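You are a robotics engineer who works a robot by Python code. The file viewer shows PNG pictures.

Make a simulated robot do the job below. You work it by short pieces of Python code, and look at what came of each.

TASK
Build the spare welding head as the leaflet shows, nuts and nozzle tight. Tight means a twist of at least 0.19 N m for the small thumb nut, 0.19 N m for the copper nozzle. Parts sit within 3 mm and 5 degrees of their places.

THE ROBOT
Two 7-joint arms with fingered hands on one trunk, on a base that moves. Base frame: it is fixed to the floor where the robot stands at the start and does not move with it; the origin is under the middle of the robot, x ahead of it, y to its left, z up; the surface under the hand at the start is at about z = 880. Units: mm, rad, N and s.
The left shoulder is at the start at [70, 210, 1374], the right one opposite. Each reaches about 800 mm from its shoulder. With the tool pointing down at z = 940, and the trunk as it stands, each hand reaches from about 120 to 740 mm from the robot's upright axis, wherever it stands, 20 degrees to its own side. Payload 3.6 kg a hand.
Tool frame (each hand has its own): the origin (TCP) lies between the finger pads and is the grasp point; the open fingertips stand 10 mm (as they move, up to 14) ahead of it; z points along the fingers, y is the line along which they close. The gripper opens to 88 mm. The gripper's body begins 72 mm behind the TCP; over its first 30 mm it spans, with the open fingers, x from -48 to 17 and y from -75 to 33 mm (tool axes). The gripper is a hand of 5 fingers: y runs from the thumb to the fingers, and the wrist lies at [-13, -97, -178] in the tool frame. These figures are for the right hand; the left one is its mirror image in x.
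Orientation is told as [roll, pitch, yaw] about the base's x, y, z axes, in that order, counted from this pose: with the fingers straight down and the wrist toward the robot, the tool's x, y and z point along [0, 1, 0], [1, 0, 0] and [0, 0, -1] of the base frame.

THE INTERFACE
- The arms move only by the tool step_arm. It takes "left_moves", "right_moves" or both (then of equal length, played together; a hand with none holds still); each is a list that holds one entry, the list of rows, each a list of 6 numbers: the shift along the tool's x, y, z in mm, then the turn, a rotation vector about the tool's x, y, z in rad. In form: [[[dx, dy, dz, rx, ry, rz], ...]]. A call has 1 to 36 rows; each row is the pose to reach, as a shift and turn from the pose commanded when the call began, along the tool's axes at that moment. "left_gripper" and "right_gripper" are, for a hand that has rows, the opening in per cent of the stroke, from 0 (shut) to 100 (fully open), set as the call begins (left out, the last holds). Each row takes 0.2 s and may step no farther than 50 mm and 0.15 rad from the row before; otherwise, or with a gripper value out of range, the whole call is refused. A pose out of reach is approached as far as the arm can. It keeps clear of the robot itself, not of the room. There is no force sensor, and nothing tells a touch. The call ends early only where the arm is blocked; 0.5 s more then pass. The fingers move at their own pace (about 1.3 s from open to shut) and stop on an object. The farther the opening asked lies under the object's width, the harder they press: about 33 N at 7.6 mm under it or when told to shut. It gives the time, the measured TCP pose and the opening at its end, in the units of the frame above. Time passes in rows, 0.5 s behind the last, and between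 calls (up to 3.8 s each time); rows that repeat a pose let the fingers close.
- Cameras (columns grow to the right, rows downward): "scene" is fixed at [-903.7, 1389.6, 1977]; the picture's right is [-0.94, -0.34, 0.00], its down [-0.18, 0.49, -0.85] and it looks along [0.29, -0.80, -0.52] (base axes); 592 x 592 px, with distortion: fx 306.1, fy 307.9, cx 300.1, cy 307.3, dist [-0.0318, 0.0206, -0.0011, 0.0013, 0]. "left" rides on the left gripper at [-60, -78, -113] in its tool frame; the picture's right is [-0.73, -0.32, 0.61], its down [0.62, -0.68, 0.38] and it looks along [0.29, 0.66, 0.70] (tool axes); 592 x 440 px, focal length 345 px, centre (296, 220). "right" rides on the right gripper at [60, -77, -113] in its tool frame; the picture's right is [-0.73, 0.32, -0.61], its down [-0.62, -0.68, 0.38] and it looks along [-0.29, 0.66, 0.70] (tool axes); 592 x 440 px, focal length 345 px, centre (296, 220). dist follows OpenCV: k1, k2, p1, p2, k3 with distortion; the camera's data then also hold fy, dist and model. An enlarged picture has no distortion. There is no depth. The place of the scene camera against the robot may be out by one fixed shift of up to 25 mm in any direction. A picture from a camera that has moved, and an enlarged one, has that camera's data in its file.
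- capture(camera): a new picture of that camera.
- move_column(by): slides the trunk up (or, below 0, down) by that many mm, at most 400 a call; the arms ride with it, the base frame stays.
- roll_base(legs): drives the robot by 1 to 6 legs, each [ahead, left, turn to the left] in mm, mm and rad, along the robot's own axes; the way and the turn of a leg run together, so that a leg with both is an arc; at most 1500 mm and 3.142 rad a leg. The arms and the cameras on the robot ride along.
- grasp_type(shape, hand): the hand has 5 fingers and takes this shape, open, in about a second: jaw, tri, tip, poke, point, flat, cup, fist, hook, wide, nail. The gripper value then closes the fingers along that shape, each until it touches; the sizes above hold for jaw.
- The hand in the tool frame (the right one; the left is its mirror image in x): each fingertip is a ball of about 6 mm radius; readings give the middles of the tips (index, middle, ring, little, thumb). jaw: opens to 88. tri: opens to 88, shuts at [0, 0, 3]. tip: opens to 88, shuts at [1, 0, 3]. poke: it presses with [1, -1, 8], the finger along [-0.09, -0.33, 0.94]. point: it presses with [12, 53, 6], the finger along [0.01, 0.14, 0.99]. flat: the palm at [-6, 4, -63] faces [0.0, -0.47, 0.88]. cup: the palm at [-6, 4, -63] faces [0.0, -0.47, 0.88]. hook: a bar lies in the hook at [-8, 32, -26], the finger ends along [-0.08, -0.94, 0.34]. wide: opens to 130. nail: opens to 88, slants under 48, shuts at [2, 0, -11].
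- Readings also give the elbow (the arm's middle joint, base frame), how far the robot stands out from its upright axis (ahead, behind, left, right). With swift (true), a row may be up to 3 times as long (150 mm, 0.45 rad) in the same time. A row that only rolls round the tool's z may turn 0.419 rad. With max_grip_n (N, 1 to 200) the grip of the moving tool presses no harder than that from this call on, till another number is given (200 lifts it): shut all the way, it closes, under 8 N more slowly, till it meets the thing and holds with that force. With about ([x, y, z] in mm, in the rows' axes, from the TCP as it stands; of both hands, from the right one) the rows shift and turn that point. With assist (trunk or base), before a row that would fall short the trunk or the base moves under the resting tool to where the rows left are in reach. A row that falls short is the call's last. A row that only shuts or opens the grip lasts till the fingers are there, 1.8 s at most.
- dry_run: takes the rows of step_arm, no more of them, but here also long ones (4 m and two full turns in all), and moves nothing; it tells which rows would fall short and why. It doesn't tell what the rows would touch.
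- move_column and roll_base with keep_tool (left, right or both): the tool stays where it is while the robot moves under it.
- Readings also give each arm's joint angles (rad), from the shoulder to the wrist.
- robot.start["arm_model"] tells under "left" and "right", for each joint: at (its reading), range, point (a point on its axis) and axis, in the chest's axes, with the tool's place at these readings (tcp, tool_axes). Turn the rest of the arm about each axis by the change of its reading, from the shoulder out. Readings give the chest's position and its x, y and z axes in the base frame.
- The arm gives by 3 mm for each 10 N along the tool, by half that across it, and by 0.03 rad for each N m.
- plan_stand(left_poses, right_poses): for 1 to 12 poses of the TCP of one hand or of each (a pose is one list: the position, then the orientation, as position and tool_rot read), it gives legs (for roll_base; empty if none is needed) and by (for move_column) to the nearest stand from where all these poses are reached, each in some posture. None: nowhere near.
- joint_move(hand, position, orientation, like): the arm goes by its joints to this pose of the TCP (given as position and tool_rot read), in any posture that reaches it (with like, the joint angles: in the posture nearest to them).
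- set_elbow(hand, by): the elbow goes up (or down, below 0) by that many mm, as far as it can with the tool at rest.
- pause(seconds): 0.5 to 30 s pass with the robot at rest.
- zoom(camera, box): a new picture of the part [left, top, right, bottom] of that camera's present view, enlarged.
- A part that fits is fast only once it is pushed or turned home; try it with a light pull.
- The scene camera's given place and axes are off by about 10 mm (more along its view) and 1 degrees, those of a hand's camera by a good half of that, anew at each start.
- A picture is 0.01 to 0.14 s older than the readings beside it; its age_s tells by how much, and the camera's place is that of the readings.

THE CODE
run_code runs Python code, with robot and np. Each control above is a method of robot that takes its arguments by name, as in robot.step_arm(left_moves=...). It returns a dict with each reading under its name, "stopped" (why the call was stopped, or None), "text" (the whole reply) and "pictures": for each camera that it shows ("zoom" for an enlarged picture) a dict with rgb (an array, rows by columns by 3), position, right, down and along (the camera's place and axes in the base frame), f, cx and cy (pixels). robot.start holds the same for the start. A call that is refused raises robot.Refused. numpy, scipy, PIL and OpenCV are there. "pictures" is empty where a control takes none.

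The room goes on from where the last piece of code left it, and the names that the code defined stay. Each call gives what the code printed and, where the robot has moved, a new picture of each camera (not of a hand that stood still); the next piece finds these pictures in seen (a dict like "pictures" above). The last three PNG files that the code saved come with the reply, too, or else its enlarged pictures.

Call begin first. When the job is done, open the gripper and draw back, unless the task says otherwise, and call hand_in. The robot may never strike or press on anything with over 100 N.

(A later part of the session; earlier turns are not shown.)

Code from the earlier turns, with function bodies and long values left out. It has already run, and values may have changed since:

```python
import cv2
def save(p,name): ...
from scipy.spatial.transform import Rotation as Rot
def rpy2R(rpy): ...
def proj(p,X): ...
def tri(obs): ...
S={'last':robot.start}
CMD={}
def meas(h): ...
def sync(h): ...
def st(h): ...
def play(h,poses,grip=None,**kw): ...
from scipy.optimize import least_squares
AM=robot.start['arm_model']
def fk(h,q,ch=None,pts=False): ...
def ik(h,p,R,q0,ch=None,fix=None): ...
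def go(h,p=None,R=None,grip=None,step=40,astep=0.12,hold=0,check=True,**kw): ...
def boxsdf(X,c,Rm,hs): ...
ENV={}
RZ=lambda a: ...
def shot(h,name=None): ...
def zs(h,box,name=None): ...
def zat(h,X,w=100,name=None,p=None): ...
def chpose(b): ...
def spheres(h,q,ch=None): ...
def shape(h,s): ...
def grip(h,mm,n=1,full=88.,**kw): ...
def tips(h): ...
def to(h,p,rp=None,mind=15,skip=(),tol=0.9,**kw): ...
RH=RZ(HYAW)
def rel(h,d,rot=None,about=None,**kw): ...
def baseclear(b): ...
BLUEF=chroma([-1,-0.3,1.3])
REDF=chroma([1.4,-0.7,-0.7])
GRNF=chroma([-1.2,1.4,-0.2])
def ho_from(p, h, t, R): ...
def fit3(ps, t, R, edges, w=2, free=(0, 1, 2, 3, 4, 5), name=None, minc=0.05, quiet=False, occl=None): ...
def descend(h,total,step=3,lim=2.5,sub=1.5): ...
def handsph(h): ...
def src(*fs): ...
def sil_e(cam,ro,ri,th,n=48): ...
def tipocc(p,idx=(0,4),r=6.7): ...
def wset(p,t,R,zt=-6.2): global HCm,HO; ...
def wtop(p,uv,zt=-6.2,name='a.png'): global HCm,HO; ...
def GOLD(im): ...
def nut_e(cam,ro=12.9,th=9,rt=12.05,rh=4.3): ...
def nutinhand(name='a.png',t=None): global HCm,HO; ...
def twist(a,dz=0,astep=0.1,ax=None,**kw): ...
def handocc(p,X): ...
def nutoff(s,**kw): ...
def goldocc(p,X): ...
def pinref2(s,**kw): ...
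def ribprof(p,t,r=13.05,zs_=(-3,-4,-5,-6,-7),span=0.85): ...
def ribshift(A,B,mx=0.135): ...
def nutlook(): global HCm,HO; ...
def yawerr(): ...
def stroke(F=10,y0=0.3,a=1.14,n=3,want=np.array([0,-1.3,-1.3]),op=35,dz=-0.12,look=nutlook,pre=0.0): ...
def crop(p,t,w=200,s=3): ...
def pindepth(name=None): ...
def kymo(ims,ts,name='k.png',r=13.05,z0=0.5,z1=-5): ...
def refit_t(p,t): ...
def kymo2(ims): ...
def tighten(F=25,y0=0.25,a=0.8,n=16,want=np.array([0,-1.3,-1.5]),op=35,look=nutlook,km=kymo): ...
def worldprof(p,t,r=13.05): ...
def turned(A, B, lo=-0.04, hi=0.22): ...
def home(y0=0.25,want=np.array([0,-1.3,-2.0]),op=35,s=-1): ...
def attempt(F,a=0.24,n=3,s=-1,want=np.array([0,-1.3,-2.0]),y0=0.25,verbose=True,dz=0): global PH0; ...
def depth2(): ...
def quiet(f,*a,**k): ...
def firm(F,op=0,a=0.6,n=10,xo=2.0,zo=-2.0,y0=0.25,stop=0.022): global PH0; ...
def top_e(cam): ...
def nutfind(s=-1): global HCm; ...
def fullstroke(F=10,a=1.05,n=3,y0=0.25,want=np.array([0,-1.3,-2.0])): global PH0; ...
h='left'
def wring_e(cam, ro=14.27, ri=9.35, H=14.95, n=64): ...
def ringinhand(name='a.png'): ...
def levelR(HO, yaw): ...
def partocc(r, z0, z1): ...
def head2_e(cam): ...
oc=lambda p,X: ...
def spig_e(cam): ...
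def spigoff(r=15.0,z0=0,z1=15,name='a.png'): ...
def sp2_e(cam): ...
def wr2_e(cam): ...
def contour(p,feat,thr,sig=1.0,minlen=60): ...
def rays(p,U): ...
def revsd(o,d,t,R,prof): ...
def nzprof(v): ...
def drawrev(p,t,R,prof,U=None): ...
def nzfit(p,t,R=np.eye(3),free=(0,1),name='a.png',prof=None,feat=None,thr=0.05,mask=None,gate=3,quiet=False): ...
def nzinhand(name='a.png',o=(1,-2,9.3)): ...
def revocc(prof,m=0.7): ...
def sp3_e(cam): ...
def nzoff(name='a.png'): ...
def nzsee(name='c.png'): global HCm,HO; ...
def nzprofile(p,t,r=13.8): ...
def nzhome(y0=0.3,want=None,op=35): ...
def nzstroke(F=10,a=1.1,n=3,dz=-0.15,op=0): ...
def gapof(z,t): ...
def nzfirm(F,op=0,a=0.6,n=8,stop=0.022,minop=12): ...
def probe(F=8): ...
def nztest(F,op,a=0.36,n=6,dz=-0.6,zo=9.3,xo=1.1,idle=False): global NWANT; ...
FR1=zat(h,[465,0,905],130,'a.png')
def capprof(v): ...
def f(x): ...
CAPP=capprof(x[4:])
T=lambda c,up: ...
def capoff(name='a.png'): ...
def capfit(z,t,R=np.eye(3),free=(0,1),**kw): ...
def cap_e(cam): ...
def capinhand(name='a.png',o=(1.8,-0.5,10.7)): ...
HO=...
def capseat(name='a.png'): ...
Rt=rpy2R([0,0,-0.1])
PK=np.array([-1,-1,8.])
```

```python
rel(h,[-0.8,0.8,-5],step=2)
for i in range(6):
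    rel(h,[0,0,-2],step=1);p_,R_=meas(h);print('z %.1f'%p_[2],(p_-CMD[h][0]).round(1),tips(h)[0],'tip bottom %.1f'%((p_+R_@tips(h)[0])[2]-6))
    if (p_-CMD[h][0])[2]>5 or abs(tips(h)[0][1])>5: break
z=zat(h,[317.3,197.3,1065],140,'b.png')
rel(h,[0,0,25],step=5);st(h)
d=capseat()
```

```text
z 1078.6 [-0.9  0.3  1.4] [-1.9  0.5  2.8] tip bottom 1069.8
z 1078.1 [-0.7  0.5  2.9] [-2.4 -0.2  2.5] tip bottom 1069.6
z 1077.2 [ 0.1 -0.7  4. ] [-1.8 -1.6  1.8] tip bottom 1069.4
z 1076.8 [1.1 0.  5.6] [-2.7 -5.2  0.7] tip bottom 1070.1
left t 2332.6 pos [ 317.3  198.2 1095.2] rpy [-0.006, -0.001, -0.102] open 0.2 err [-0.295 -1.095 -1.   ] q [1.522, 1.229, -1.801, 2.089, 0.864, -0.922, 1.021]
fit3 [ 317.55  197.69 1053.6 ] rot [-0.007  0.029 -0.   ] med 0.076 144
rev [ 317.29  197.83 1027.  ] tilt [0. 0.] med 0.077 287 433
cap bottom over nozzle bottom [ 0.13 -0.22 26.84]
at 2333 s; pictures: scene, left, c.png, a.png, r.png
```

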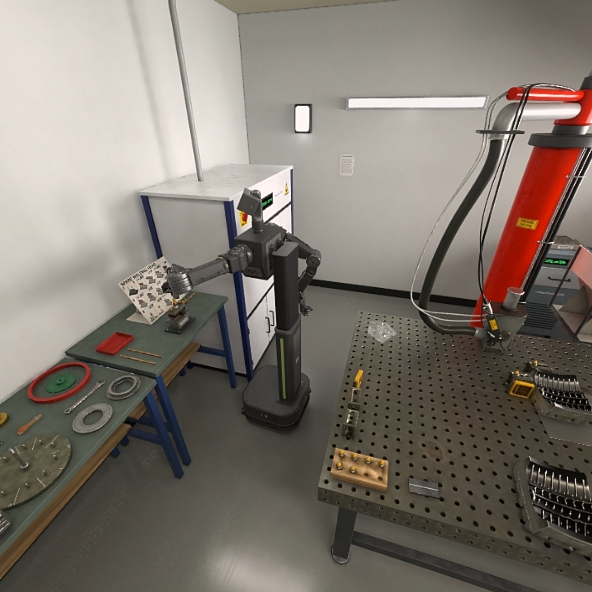

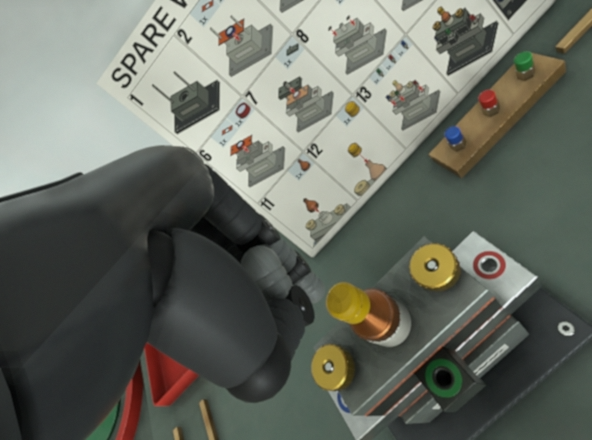

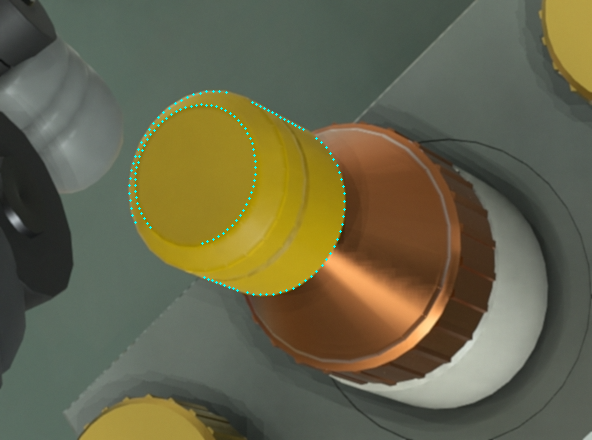

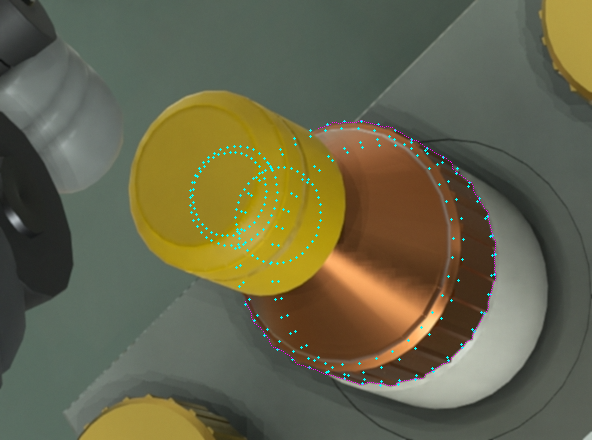

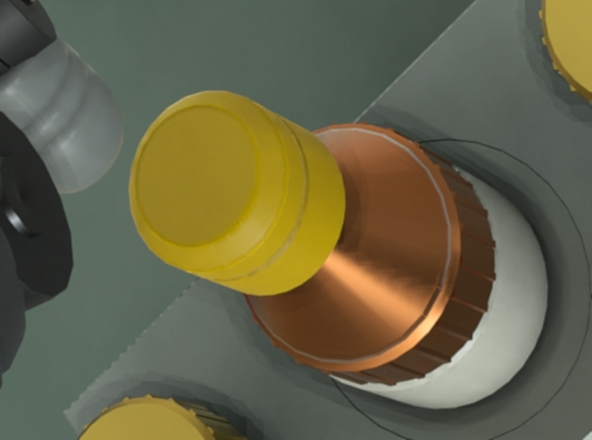

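```python
rel(h,[0,0,22],step=12)
shape(h,'tri');sync(h);grip(h,32,n=3,max_grip_n=200)
Rt=rpy2R([0,0,-0.1]);CAPB=np.array([317.3,197.4,1053.6]);WANT=np.array([0.8,-1.7,9.6])
to(h,CAPB+[0,0,14]-Rt@WANT,Rt,mind=None,step=10,tol=None)
to(h,CAPB-Rt@WANT,Rt,mind=None,step=4,tol=None)
def capsee(name='c.png'):
    z=zs(h,[255,245,375,334]);oc=lambda p,X:proj(p,X)[:,1]>(278 if S['last']['left_opening']<15 else 999)
    tc,Rc=capfit(z,CAPB,free=(0,1),name=None,quiet=True,gate=4)
    tc,Rc=fit3([z],tc,np.eye(3),cap_e,w=0.7,free=(0,1),minc=0.02,name=name,occl=oc,quiet=True);return ho_from(z,h,tc,Rc)[0]
for k in range(3):
    o=capsee();print(o.round(2));d=Rt@(o-WANT)
    if np.linalg.norm(d[:2])<0.7: break
    rel(h,d*0.75,step=2)
play(h,[CMD[h]]*4,grip=0,max_grip_n=2.5);st(h)
za=zs(h,[255,235,415,354])
for i in range(3):
    rel(h,[0,0,1.5],step=1);print((meas(h)[0]-CMD[h][0]).round(1),meas(h)[0].round(1),S['last']['left_opening'])
zb=zs(h,[255,235,415,354]);save(np.hstack([za['rgb'],zb['rgb']]),'a.png')
```

```text
left t 2337.7 pos [ 318.2  195.3 1074.7] rpy [-0.004, 0.001, -0.103] open 32.7 err [-0.712 -1.134 -2.5  ] q [1.491, 1.199, -1.833, 2.065, 0.799, -0.887, 1.072]
left t 2339.2 pos [ 317.9  196.  1061.5] rpy [-0.005, 0.0, -0.093] open 32.7 err [-1.012 -0.434 -1.7  ] q [1.456, 1.185, -1.836, 2.047, 0.756, -0.871, 1.105]
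[3.51 0.22 8.9 ]
[ 1.12 -1.69  8.49]
left t 2341.7 pos [ 319.8  198.2 1061.4] rpy [-0.005, 0.0, -0.094] open 10.0 err [-0.746 -0.115 -2.327] q [1.457, 1.185, -1.836, 2.039, 0.763, -0.867, 1.096]
[-0.7 -0.  -3.1] [ 319.8  198.3 1062.1] 9.9
[-0.5 -0.6 -4.7] [ 320.   197.7 1062. ] 9.6
[ 0.9 -0.9 -4.5] [ 321.4  197.4 1063.7] 9.4
at 2344 s; pictures: scene, left, c.png, a.png
```

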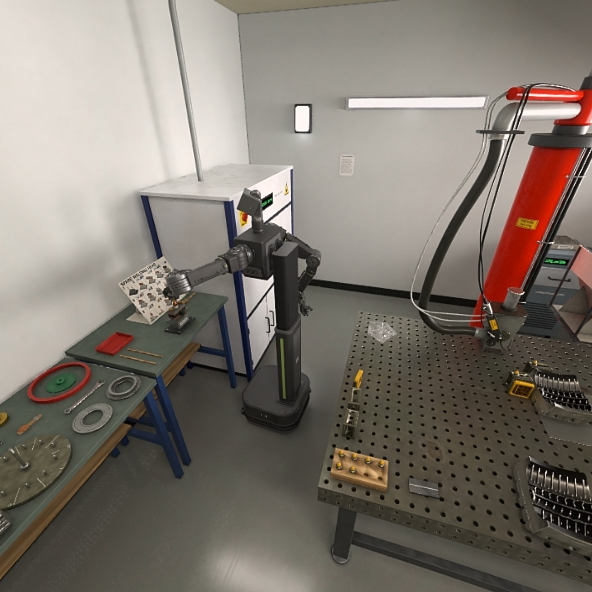

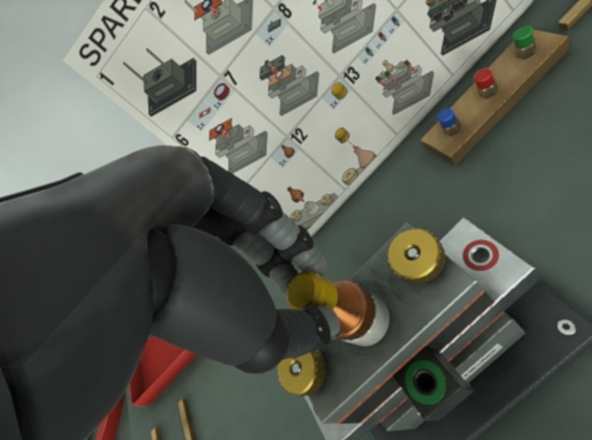

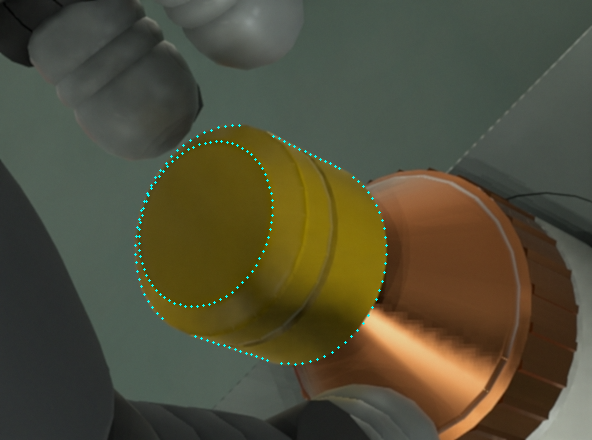

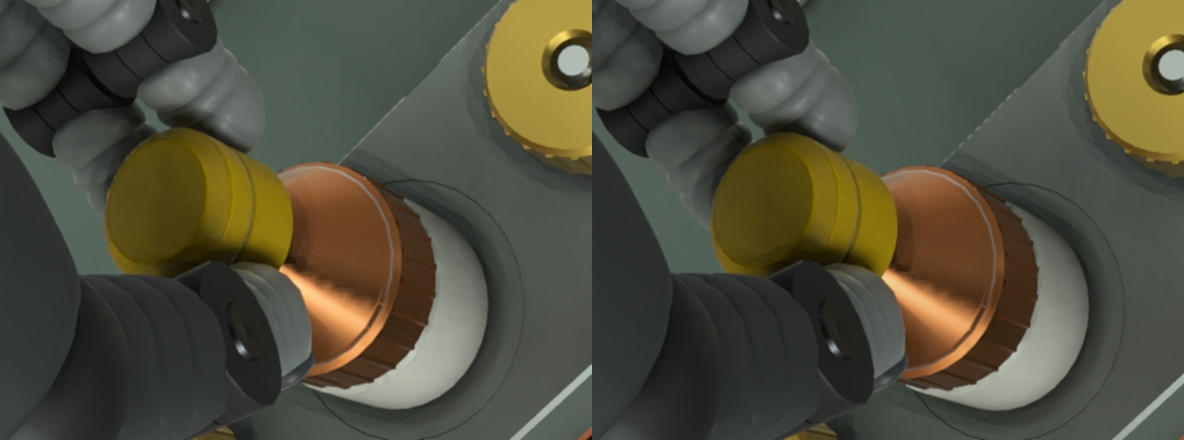

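```python
grip(h,30,n=3,max_grip_n=200)
rel(h,[0,0,22],step=5);st(h)
d=capseat()
rel(h,[0,0,35],step=12);sync(h)
ENV['nozzle']=(np.array([317.3,197.4,1048.]),RH,np.array([11.,11.,21.]))
print(handsph(h).round(0).tolist());print(np.array(AM[h]['range']).round(2).tolist());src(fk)
```

```text
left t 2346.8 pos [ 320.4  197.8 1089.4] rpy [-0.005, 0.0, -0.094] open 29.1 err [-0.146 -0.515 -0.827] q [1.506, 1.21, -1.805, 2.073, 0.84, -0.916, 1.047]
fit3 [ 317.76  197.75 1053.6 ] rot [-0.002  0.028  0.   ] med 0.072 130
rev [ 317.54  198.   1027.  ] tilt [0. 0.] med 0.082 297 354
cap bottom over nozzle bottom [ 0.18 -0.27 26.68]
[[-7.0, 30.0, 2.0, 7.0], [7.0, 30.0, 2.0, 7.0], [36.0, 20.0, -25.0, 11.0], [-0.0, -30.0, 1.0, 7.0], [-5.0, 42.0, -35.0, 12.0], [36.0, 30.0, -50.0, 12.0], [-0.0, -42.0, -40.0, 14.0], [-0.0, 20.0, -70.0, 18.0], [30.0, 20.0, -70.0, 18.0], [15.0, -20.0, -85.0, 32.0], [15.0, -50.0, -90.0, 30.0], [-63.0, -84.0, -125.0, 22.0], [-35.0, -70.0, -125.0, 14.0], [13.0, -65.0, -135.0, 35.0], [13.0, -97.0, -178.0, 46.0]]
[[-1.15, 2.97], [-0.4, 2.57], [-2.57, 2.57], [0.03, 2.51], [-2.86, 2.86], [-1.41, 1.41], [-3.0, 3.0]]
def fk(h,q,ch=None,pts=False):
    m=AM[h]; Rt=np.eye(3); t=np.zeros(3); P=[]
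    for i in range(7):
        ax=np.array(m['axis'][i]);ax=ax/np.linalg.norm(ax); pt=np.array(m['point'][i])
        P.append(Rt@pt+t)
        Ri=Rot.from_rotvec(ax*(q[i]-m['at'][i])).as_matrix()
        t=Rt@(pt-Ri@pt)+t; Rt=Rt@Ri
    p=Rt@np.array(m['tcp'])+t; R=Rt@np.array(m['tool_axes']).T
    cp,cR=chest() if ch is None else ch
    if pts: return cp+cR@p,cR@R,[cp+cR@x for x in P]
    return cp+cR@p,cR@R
at 2348 s; pictures: scene, left, c.png, a.png, r.png
```

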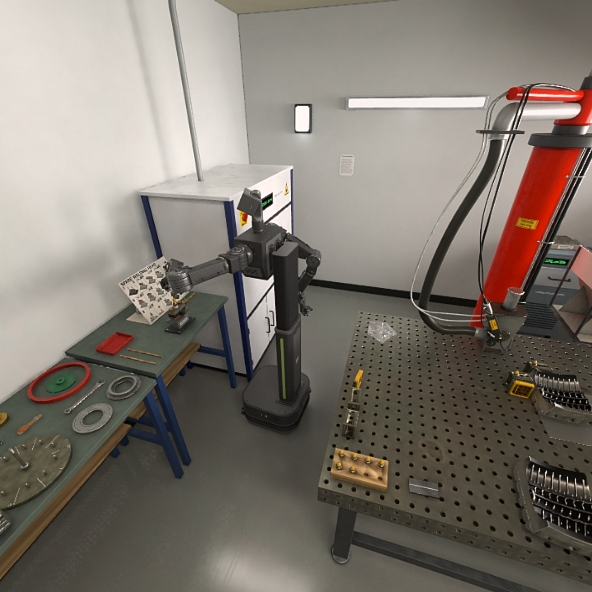

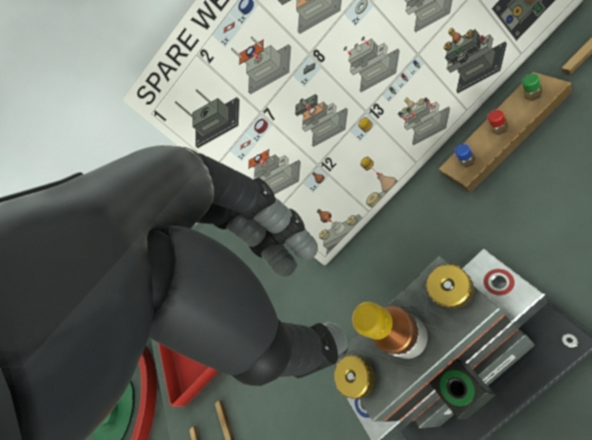

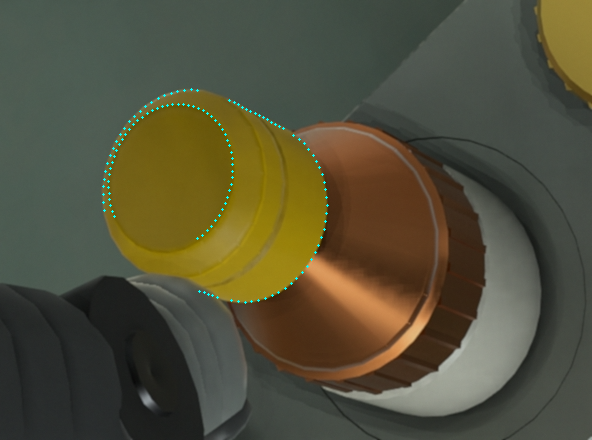

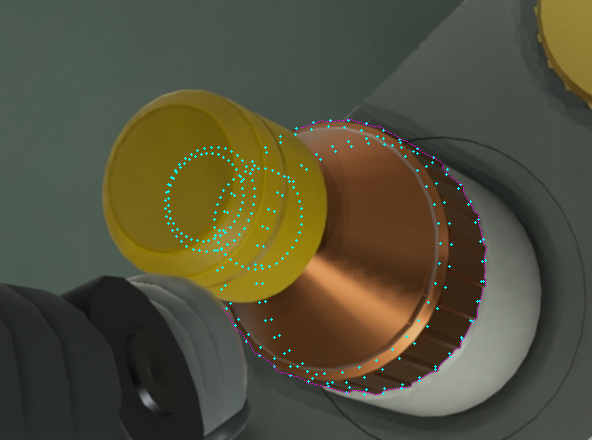

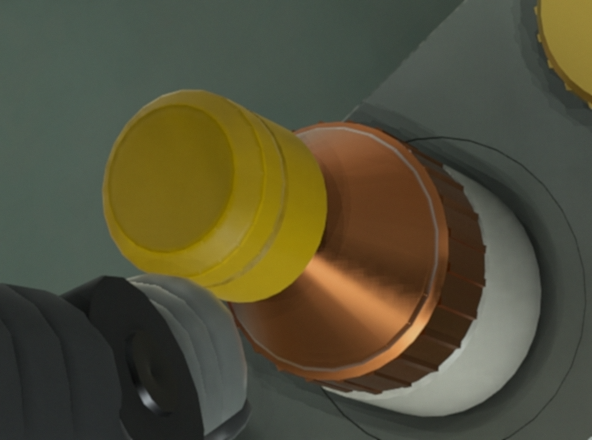

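```python
to(h,[390,30,1125],[0,0,-0.1],tol=None)
to(h,[415,35,990],[0,0,-0.1],tol=None,step=25)
p=shot(h)
FA={k:zat(h,[465,y_,912],70) for k,y_ in (('b',43),('r',2),('g',-40))}
save(np.hstack([FA[k]['rgb'] for k in 'brg']),'a.png')
```

```text
left t 2349.8 pos [ 390.4   29.2 1124.4] rpy [0.007, -0.003, -0.104] open 29.1 err [ 0.4 -0.8 -0.6] q [1.546, 0.644, -1.728, 1.801, 0.89, -1.14, 1.243]
left t 2351.5 pos [413.7  37.  988.4] rpy [0.007, -0.001, -0.104] open 29.1 err [-1.3  2.  -1.6] q [1.288, 0.536, -1.792, 1.499, 0.668, -0.895, 1.274]
at 2352 s; pictures: scene, left, a.png
```

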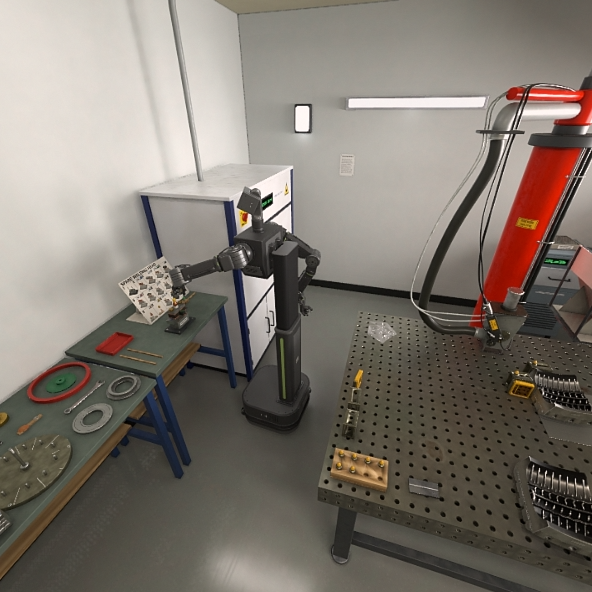

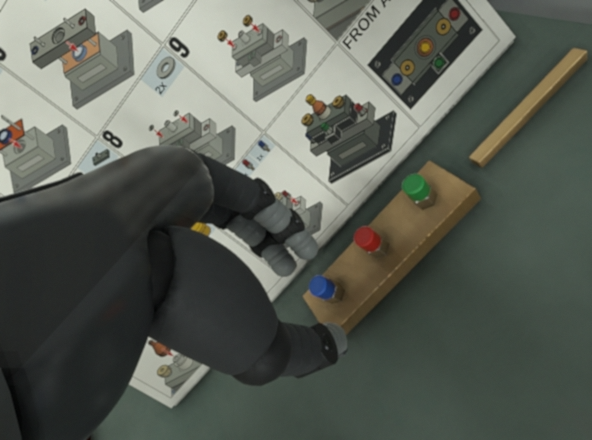

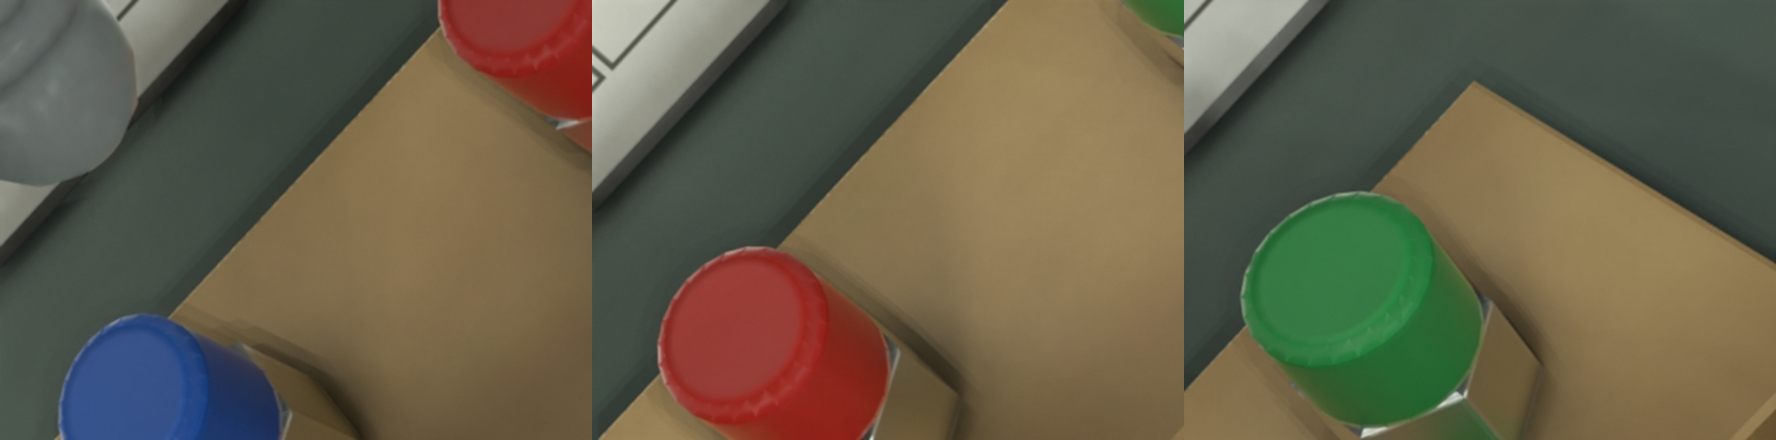

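```python
FA={k:zat(h,c_,70) for k,c_ in (('b',(326,291)),('r',(371,243)),('g',(419,192)))}
save(np.hstack([FA[k]['rgb'] for k in 'brg']),'a.png')
LF1=zs(h,[290,85,410,180],'b.png');LF2=zs(h,[375,0,490,105],'c.png')
```

```text
at 2352 s; pictures: a.png, b.png, c.png
```

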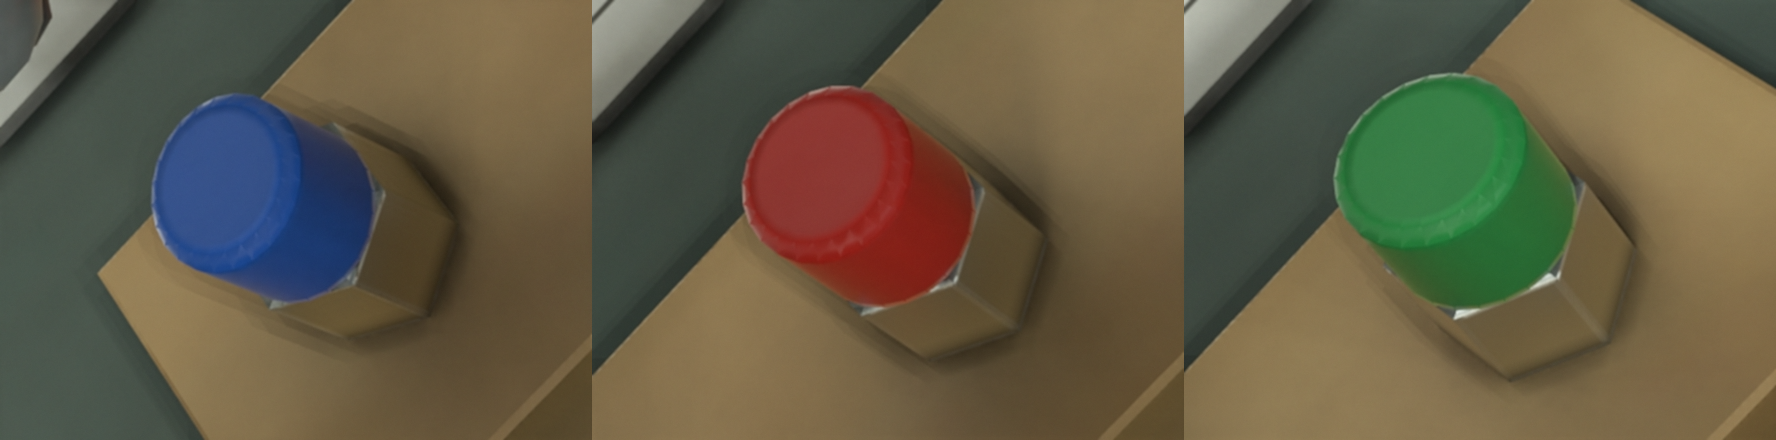

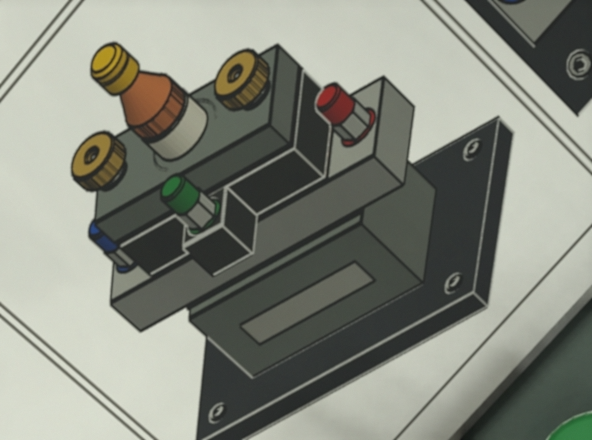

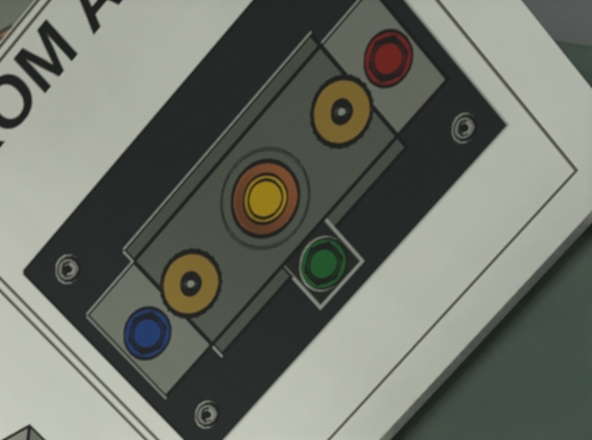

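```python
Lc,LR,_=ENV['leaf']
def rect(p,half,s=12):
    d=p['along']+p['right']*(296-p['cx'])/p['f']+p['down']*(220-p['cy'])/p['f'];n=LR[:,2];X0=p['position']+d*((Lc+2*n-p['position'])@n)/(d@n)
    a=np.arange(-half[0],half[0],1/s);b=np.arange(half[1],-half[1],-1/s);A,B=np.meshgrid(a,b)
    uv=proj(p,X0+A.reshape(-1,1)*LR[:,0]+B.reshape(-1,1)*LR[:,1]).reshape(A.shape+(2,)).astype(np.float32)-0.5
    return cv2.remap(p['rgb'],uv[...,0],uv[...,1],cv2.INTER_CUBIC)
save(rect(LF1,(35,42),11),'b.png');save(rect(LF2,(40,24),14),'c.png')
print(tri([(FA['b'],221,176),(FR1,148,396)]),tri([(FA['r'],227,166),(FR1,245,241)]),tri([(FA['g'],241,150),(FR1,347,87)]))
```

```text
(array([456.213,  57.12 , 921.995]), array([1.51, 1.51])) (array([460.295,  12.909, 922.542]), array([0.83, 0.83])) (array([464.121, -31.702, 922.335]), array([0.62, 0.62]))
at 2352 s; pictures: b.png, c.png
```

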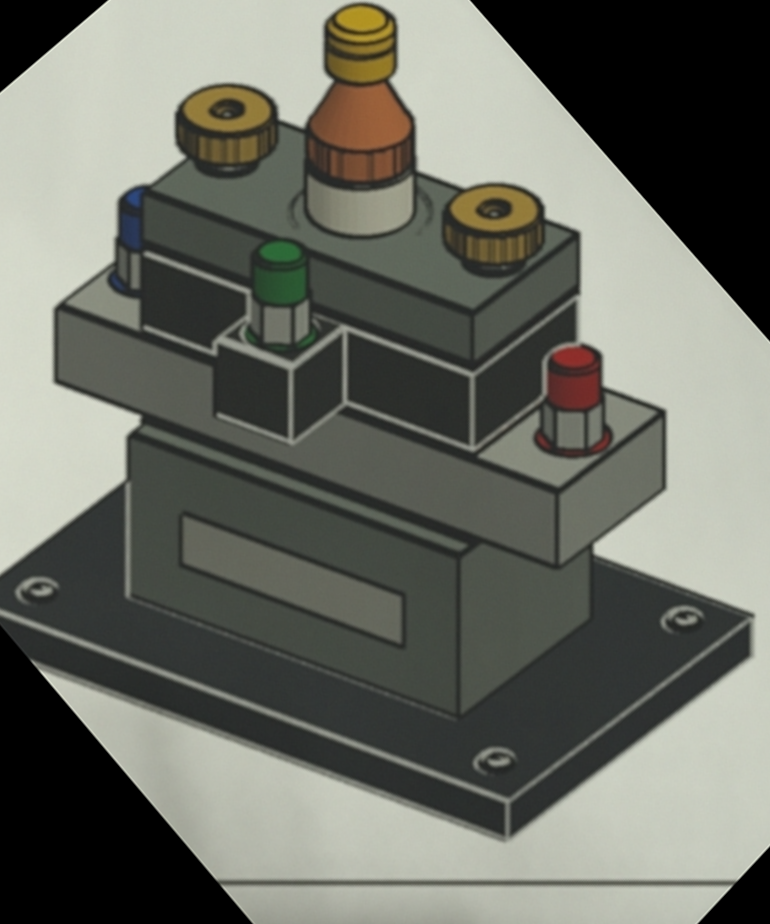

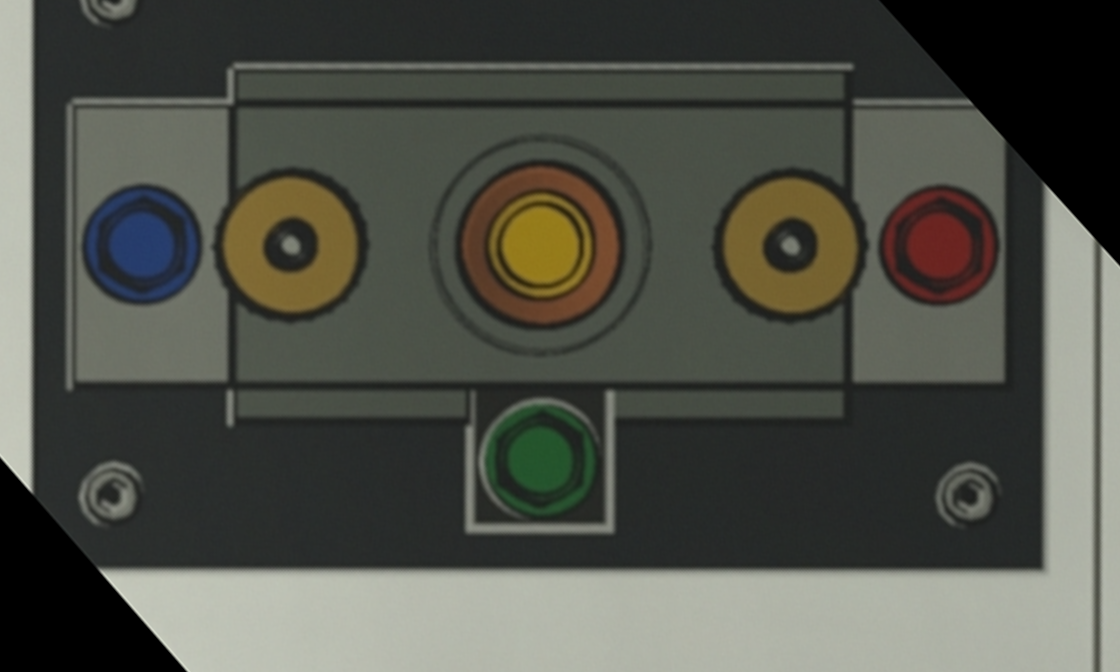

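```python
FD=dict(rc=7.0,H=23.5,hh=11.5,rh=8.05)
def hexpts(z_,r=None):
    r=r or FD['rh'];a=np.arange(6)*np.pi/3;return np.c_[r*np.cos(a),r*np.sin(a),0*a+z_]
# hand-picked corners: (top corners), (bottom corners), cap top centre
C_={'b':([(384,192),(356,283),(270,305)],[(456,220),(428,318),(343,339)],(221,176)),
    'r':([(392,190),(363,282),(269,315)],[(453,234),(425,331),(335,360)],(227,166)),
    'g':([(402,187),(376,278),(270,318)],[(451,246),(424,343),(325,379)],(241,150))}
FP={'b':[456.2,57.1],'r':[460.3,12.9],'g':[464.1,-31.7]};FF={'b':BLUEF,'r':REDF,'g':GRNF}
def f(x):
    H,hh,rh=x[9:12];out=[]
    for i,k in enumerate('brg'):
        t=np.r_[x[3*i:3*i+2],922.3-H];R=RZ(x[3*i+2]);T_,B_,c_=C_[k]
        out+= [(proj(FA[k],hexpts(hh,rh)[[5,4,3]]@R.T+t)-T_).ravel(),(proj(FA[k],hexpts(0,rh)[[5,4,3]]@R.T+t)-B_).ravel(),proj(FA[k],t+[0,0,H])-c_]
    return np.concatenate(out)
s=least_squares(f,np.r_[456.2,57.1,0,460.3,12.9,0,464.1,-31.7,0,23.5,11.5,8.05]);print(s.x.round(3),np.abs(s.fun).mean())
for i,k in enumerate('brg'):
    F_=FF[k](FA[k]['rgb'].astype(float));print(k,F_[170,230].round(2),F_[250,320].round(2),F_[280,400].round(2),F_[100,520].round(2),F_[100,100].round(2))
```

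```text
[457.924  57.742  -0.984 461.375  13.227  -0.975 464.799 -31.473  -0.985  23.273  11.141   7.928] 1.611380523452689
b 0.33 0.46 -0.24 -0.19 -0.01
r 0.45 0.67 0.18 0.15 -0.04
g 0.34 0.41 -0.05 -0.04 0.06
at 2352 s; pictures: none, as the robot has not moved
```

```python
FD=dict(rc=6.95,H=23.3,hh=11.15,rh=7.95)
shape(h,'tip');sync(h)
for o in (30,12):
    grip(h,o,n=6,max_grip_n=200);print(o,S['last']['left_opening'],tips(h).tolist())
z=zs(h,[130,130,390,400],'a.png')
sc=zs('scene',[150,250,230,330],'b.png') if False else None
```

```text
30 31.0 [[0.1, 20.6, 2.4], [6.9, -3.4, -39.2], [20.8, -6.3, -46.3], [31.8, -6.9, -51.8], [-0.6, -21.6, 2.1]]
12 10.7 [[-0.7, 11.1, 2.8], [7.2, -2.6, -38.6], [21.5, -6.7, -45.5], [31.8, -6.9, -51.8], [0.0, -11.6, 1.3]]
at 2357 s; pictures: scene, left, a.png
```

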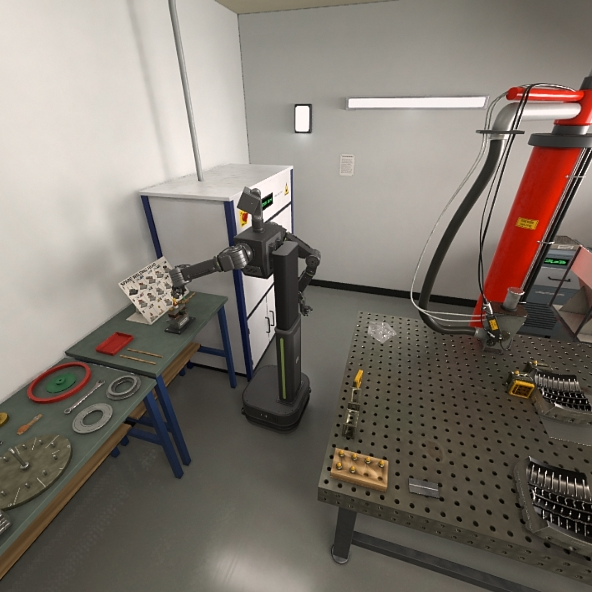

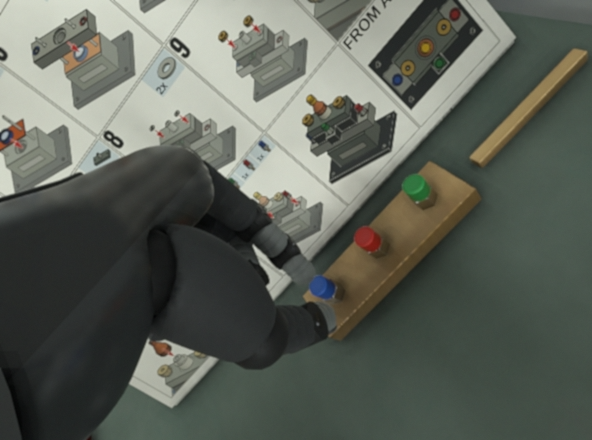

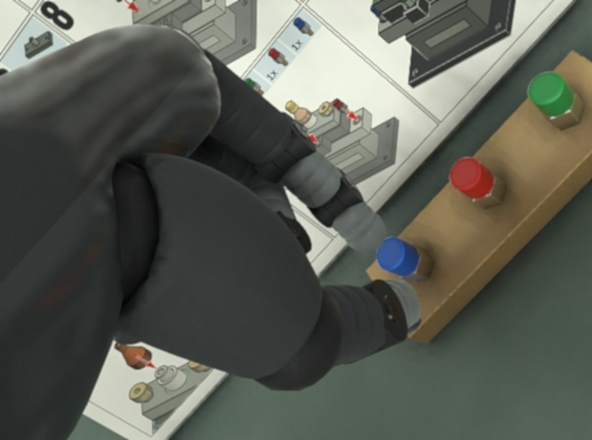

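```python
def RT(yaw,lean): return rpy2R([0,0,yaw])@Rot.from_rotvec([0,-lean,0]).as_matrix()
HCEN=np.array([317.1,197.7,1012.3]);RHd=RZ(0.082)
PORT={'b':HCEN+RHd@[0,67,-44.5],'r':HCEN+RHd@[0,-67,-44.5],'g':HCEN+RHd@[-36,0,-18.5]}
FPOS={'b':np.array([457.9,57.7,899.0]),'r':np.array([461.4,13.2,899.0]),'g':np.array([464.8,-31.5,899.0])}
print({k:v.round(1) for k,v in PORT.items()})
qn=np.array(S['last']['left_joint angles'])
def chk(p_,R_,b):
    best=None
    for q0 in (qn,[1.4,1.1,-1.8,2.0,0.7,-0.9,1.1],[1.3,0.8,-1.7,1.6,1.8,-0.7,-0.8],[1.0,0.8,-1.2,1.7,1.2,-1.0,-0.3]):
        q,e=ik(h,p_,R_,np.array(q0),ch=chpose(b));rg=np.array(AM[h]['range']);mar=np.minimum(q-rg[:,0],rg[:,1]-q).min()
        if best is None or (e<1 and (best[0]>=1 or mar>best[1])): best=(e,mar,q)
    e,mar,q=best;C,r=spheres(h,q,chpose(b));n=len(handsph(h));cl={k:round(float((boxsdf(C[9:],c_,Rm,hs)-r[9:]).min())) for k,(c_,Rm,hs) in ENV.items() if k!='clutter'};k=min(cl,key=cl.get)
    return 'e%.0f mar %.2f q %s %s %d'%(e,mar,q.round(2).tolist(),k,cl[k])
for k,yw,ln,bs in (('b',0.18,0.17,[(-180,-70,0,-21),(-140,-100,0,-21),(-140,-10,0,-21)]),('r',0.0,-0.55,[(-180,-70,0,-21),(-180,-170,0,-21),(-160,-250,0,-21)]),('g',-1.49,-0.55,[(-180,-70,0,-21),(-180,30,0,-21),(-220,100,0,-21),(-120,100,0,-21)])):
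    for b in bs:
        print(k,b,baseclear(b).min().round());print('   pick ',chk(FPOS[k]+[0,0,19],RT(yw if k!='g' else yw+1.047,ln),b));print('   place',chk(PORT[k]+[0,0,19],RT(yw,ln),b))
```

```text
{'b': array([311.6, 264.5, 967.8]), 'r': array([322.6, 130.9, 967.8]), 'g': array([281.2, 194.8, 993.8])}
b (-180, -70, 0, -21) 81.0
   pick  e0 mar 0.71 q [1.13, 0.43, -1.71, 1.11, 0.65, -0.7, 1.44] head 37
   place e0 mar 0.65 q [1.22, 1.27, -1.8, 1.86, 0.6, -0.61, 1.39] head 17
b (-140, -100, 0, -21) 35.0
   pick  e0 mar 0.66 q [1.1, 0.6, -1.71, 1.36, 0.53, -0.75, 1.55] head 37
   place e0 mar 0.57 q [1.22, 1.42, -1.86, 1.94, 0.55, -0.54, 1.39] head 17
b (-140, -10, 0, -21) 71.0
   pick  e0 mar 0.54 q [1.1, 0.39, -1.71, 1.28, 0.5, -0.87, 1.63] nozzle 34
   place e0 mar 0.43 q [1.15, 1.25, -1.79, 2.08, 0.39, -0.81, 1.62] head 17
r (-180, -70, 0, -21) 81.0
   pick  e0 mar 0.31 q [1.14, -0.09, -1.89, 0.59, 0.61, -1.08, 1.04] leaf 83
   place e0 mar 0.00 q [1.54, 0.51, -2.25, 1.85, 0.59, -1.41, 1.55] head 19
r (-180, -170, 0, -21) 73.0
   pick  e0 mar 0.35 q [1.2, 0.22, -1.95, 0.92, 0.58, -1.06, 1.11] leaf 83
   place e0 mar 0.08 q [1.35, 0.9, -2.0, 1.89, 0.37, -1.33, 1.26] head 19
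r (-160, -250, 0, -21) 53.0
   pick  e0 mar 0.39 q [1.23, 0.46, -1.98, 1.14, 0.51, -1.02, 1.16] leaf 83
   place e0 mar 0.24 q [1.31, 1.13, -1.97, 1.92, 0.29, -1.17, 1.16] head 19
g (-180, -70, 0, -21) 81.0
   pick  e0 mar 0.44 q [0.96, 0.04, -1.43, 0.84, 0.16, -0.95, 0.63] table 86
   place e0 mar 0.56 q [1.17, 1.33, -1.73, 1.95, 1.68, -0.31, -1.33] nozzle 30
g (-180, 30, 0, -21) 127.0
   pick  e10 mar 0.00 q [1.02, -0.4, -1.57, 0.23, 0.28, -0.74, 0.66] table 90
   place e0 mar 0.45 q [0.98, 1.12, -1.52, 2.06, 0.91, -0.46, -0.54] nozzle 30
g (-220, 100, 0, -21) 203.0
   pick  e65 mar 0.00 q [1.03, -0.4, -1.57, 0.29, 0.25, -0.67, 0.72] plate 98
   place e0 mar 0.59 q [1.0, 0.87, -1.47, 1.92, 0.84, -0.59, -0.44] nozzle 30
g (-120, 100, 0, -21) 138.0
   pick  e13 mar 0.00 q [0.95, -0.4, -1.57, 0.5, 0.15, -0.99, 0.8] table 90
   place e0 mar 0.24 q [1.5, 0.89, -2.23, 2.27, 0.09, -0.58, 0.54] nozzle 30
at 2357 s; pictures: none, as the robot has not moved
```

```python
FPROF=[(6.95,11.15),(6.95,22.0),(6.55,22.9),(5.65,23.3)];FTH={'b':0.12,'r':0.33,'g':0.17}
def ftfit(z,k,t,R=np.eye(3),free=(0,1),**kw): return nzfit(z,t,R,free=free,prof=FPROF,feat=FF[k],thr=FTH[k],**kw)
PT=np.array([-0.2,-0.6,2.2]);GH=17.3
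def ftapproach(k,Rt,op=27):
    c=FPOS[k].copy();T=lambda c,up:c+[0,0,GH+up]-Rt@PT
    to(h,T(c,45),Rt,tol=None,step=20,grip=op/0.88,max_grip_n=200,mind=None)
    to(h,T(c,20),Rt,tol=None,step=12,mind=None)
    z=zat(h,c+[0,0,14],110);c,_=ftfit(z,k,c,name=None,gate=5)
    z1=z
    to(h,T(c,6),Rt,tol=0.9,step=6,mind=None)
    go(h,T(c,0),Rt,step=3);return ftcentre(k,c,Rt)
def ftcentre(k,c,Rt,n=4):
    for i in range(n):
        z=zat(h,c+[0,0,12],110);c2,_=ftfit(z,k,c,name=None,quiet=True,gate=4);c3,_=ftfit(z,k,c2,free=(0,1,2),name='a.png',quiet=True,gate=1)
        o2=ho_from(z,h,c2+[0,0,GH],np.eye(3))[0];o3=ho_from(z,h,c3+[0,0,GH],np.eye(3))[0];o=0.6*o2+0.4*o3;print('in tool',o2.round(2),o3.round(2));d=Rt@(o-PT)
        if (np.linalg.norm(d[:2])<0.7 and abs(d[2])<1.0) or i==n-1: break
        rel(h,d*0.7,step=2)
    st(h);return c2
Rb_=RT(0.18,0.17)
c=ftapproach('b',Rb_)
```

```text
left t 2358.2 pos [459.5  58.6 963.4] rpy [-0.168, 0.004, 0.178] open 26.3 err [ 1.112  0.232 -0.034] q [1.201, 0.48, -1.716, 1.237, 0.686, -0.782, 1.443]
left t 2359.5 pos [459.3  57.8 937.6] rpy [-0.169, 0.001, 0.181] open 26.3 err [ 0.912 -0.568 -0.834] q [1.15, 0.447, -1.712, 1.161, 0.649, -0.733, 1.449]
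rev [457.66  57.68 899.  ] tilt [0. 0.] med 0.123 217 266
left t 2361.8 pos [457.8  58.9 924.1] rpy [-0.169, -0.001, 0.178] open 26.3 err [-0.349  0.548 -0.334] q [1.122, 0.431, -1.709, 1.124, 0.628, -0.709, 1.454]
in tool [-0.81 -0.57  3.92] [-0.41 -0.04  4.84]
in tool [-0.81 -0.87  2.19] [-0.08  0.07  3.83]
left t 2363.4 pos [456.8  58.6 918.7] rpy [-0.17, 0.0, 0.179] open 26.3 err [-1.615  0.767  1.652] q [1.11, 0.422, -1.707, 1.101, 0.621, -0.695, 1.452]
at 2363 s; pictures: scene, left, a.png
```

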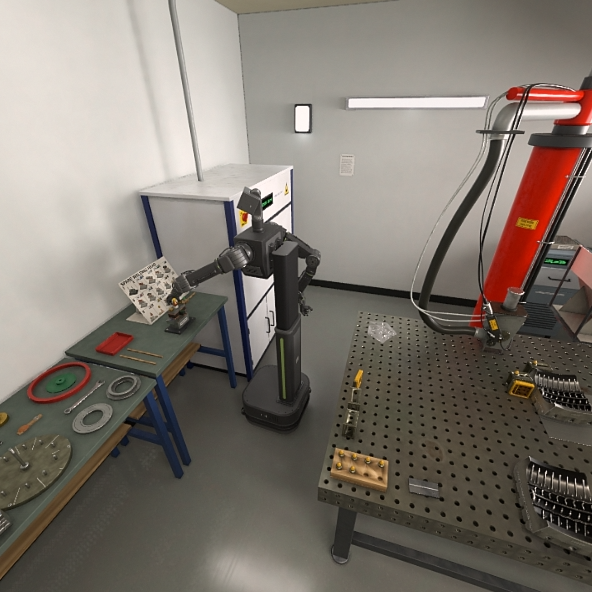

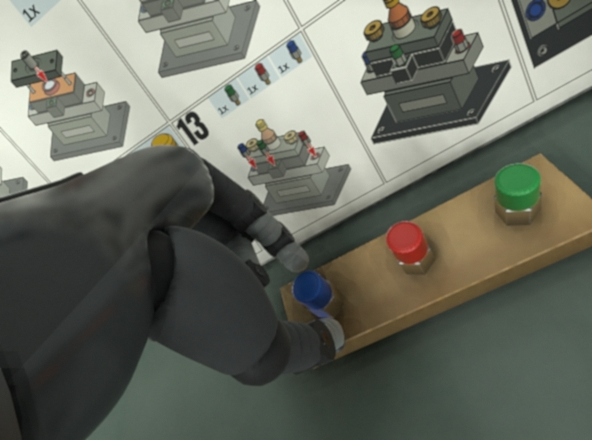

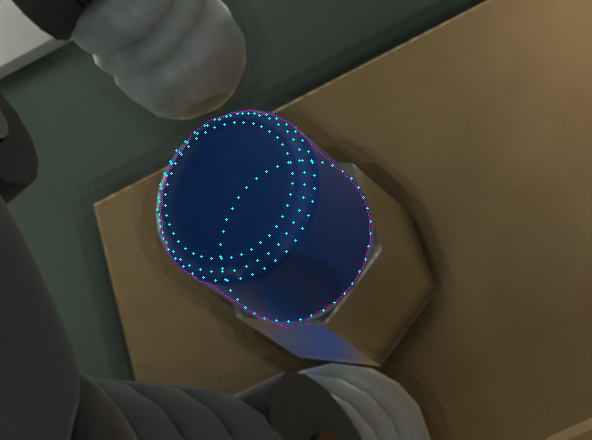

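```python
play(h,[CMD[h]]*4,grip=0,max_grip_n=6);st(h);print(tips(h)[[0,4]].tolist())
rel(h,[0,0,8],step=2);st(h);za=zs(h,[255,245,385,342])
rel(h,[0,0,17],step=4);st(h);zb=zs(h,[255,245,385,342])
save(np.hstack([za['rgb'],zb['rgb']]),'a.png')
```

```text
left t 2365.2 pos [457.   58.6 918.4] rpy [-0.17, 0.0, 0.179] open 9.6 err [-1.415  0.767  1.352] q [1.11, 0.421, -1.707, 1.1, 0.621, -0.695, 1.452]
[[-1.1, 9.0, 2.9], [-0.1, -12.1, 2.2]]
left t 2366.4 pos [458.   58.  927.3] rpy [-0.168, 0.0, 0.179] open 9.6 err [-0.415  0.167  2.252] q [1.143, 0.433, -1.737, 1.131, 0.641, -0.705, 1.47]
left t 2367.7 pos [458.7  58.1 944.7] rpy [-0.168, 0.0, 0.179] open 9.9 err [0.285 0.267 2.652] q [1.168, 0.459, -1.726, 1.189, 0.654, -0.742, 1.463]
at 2368 s; pictures: scene, left, a.png
```

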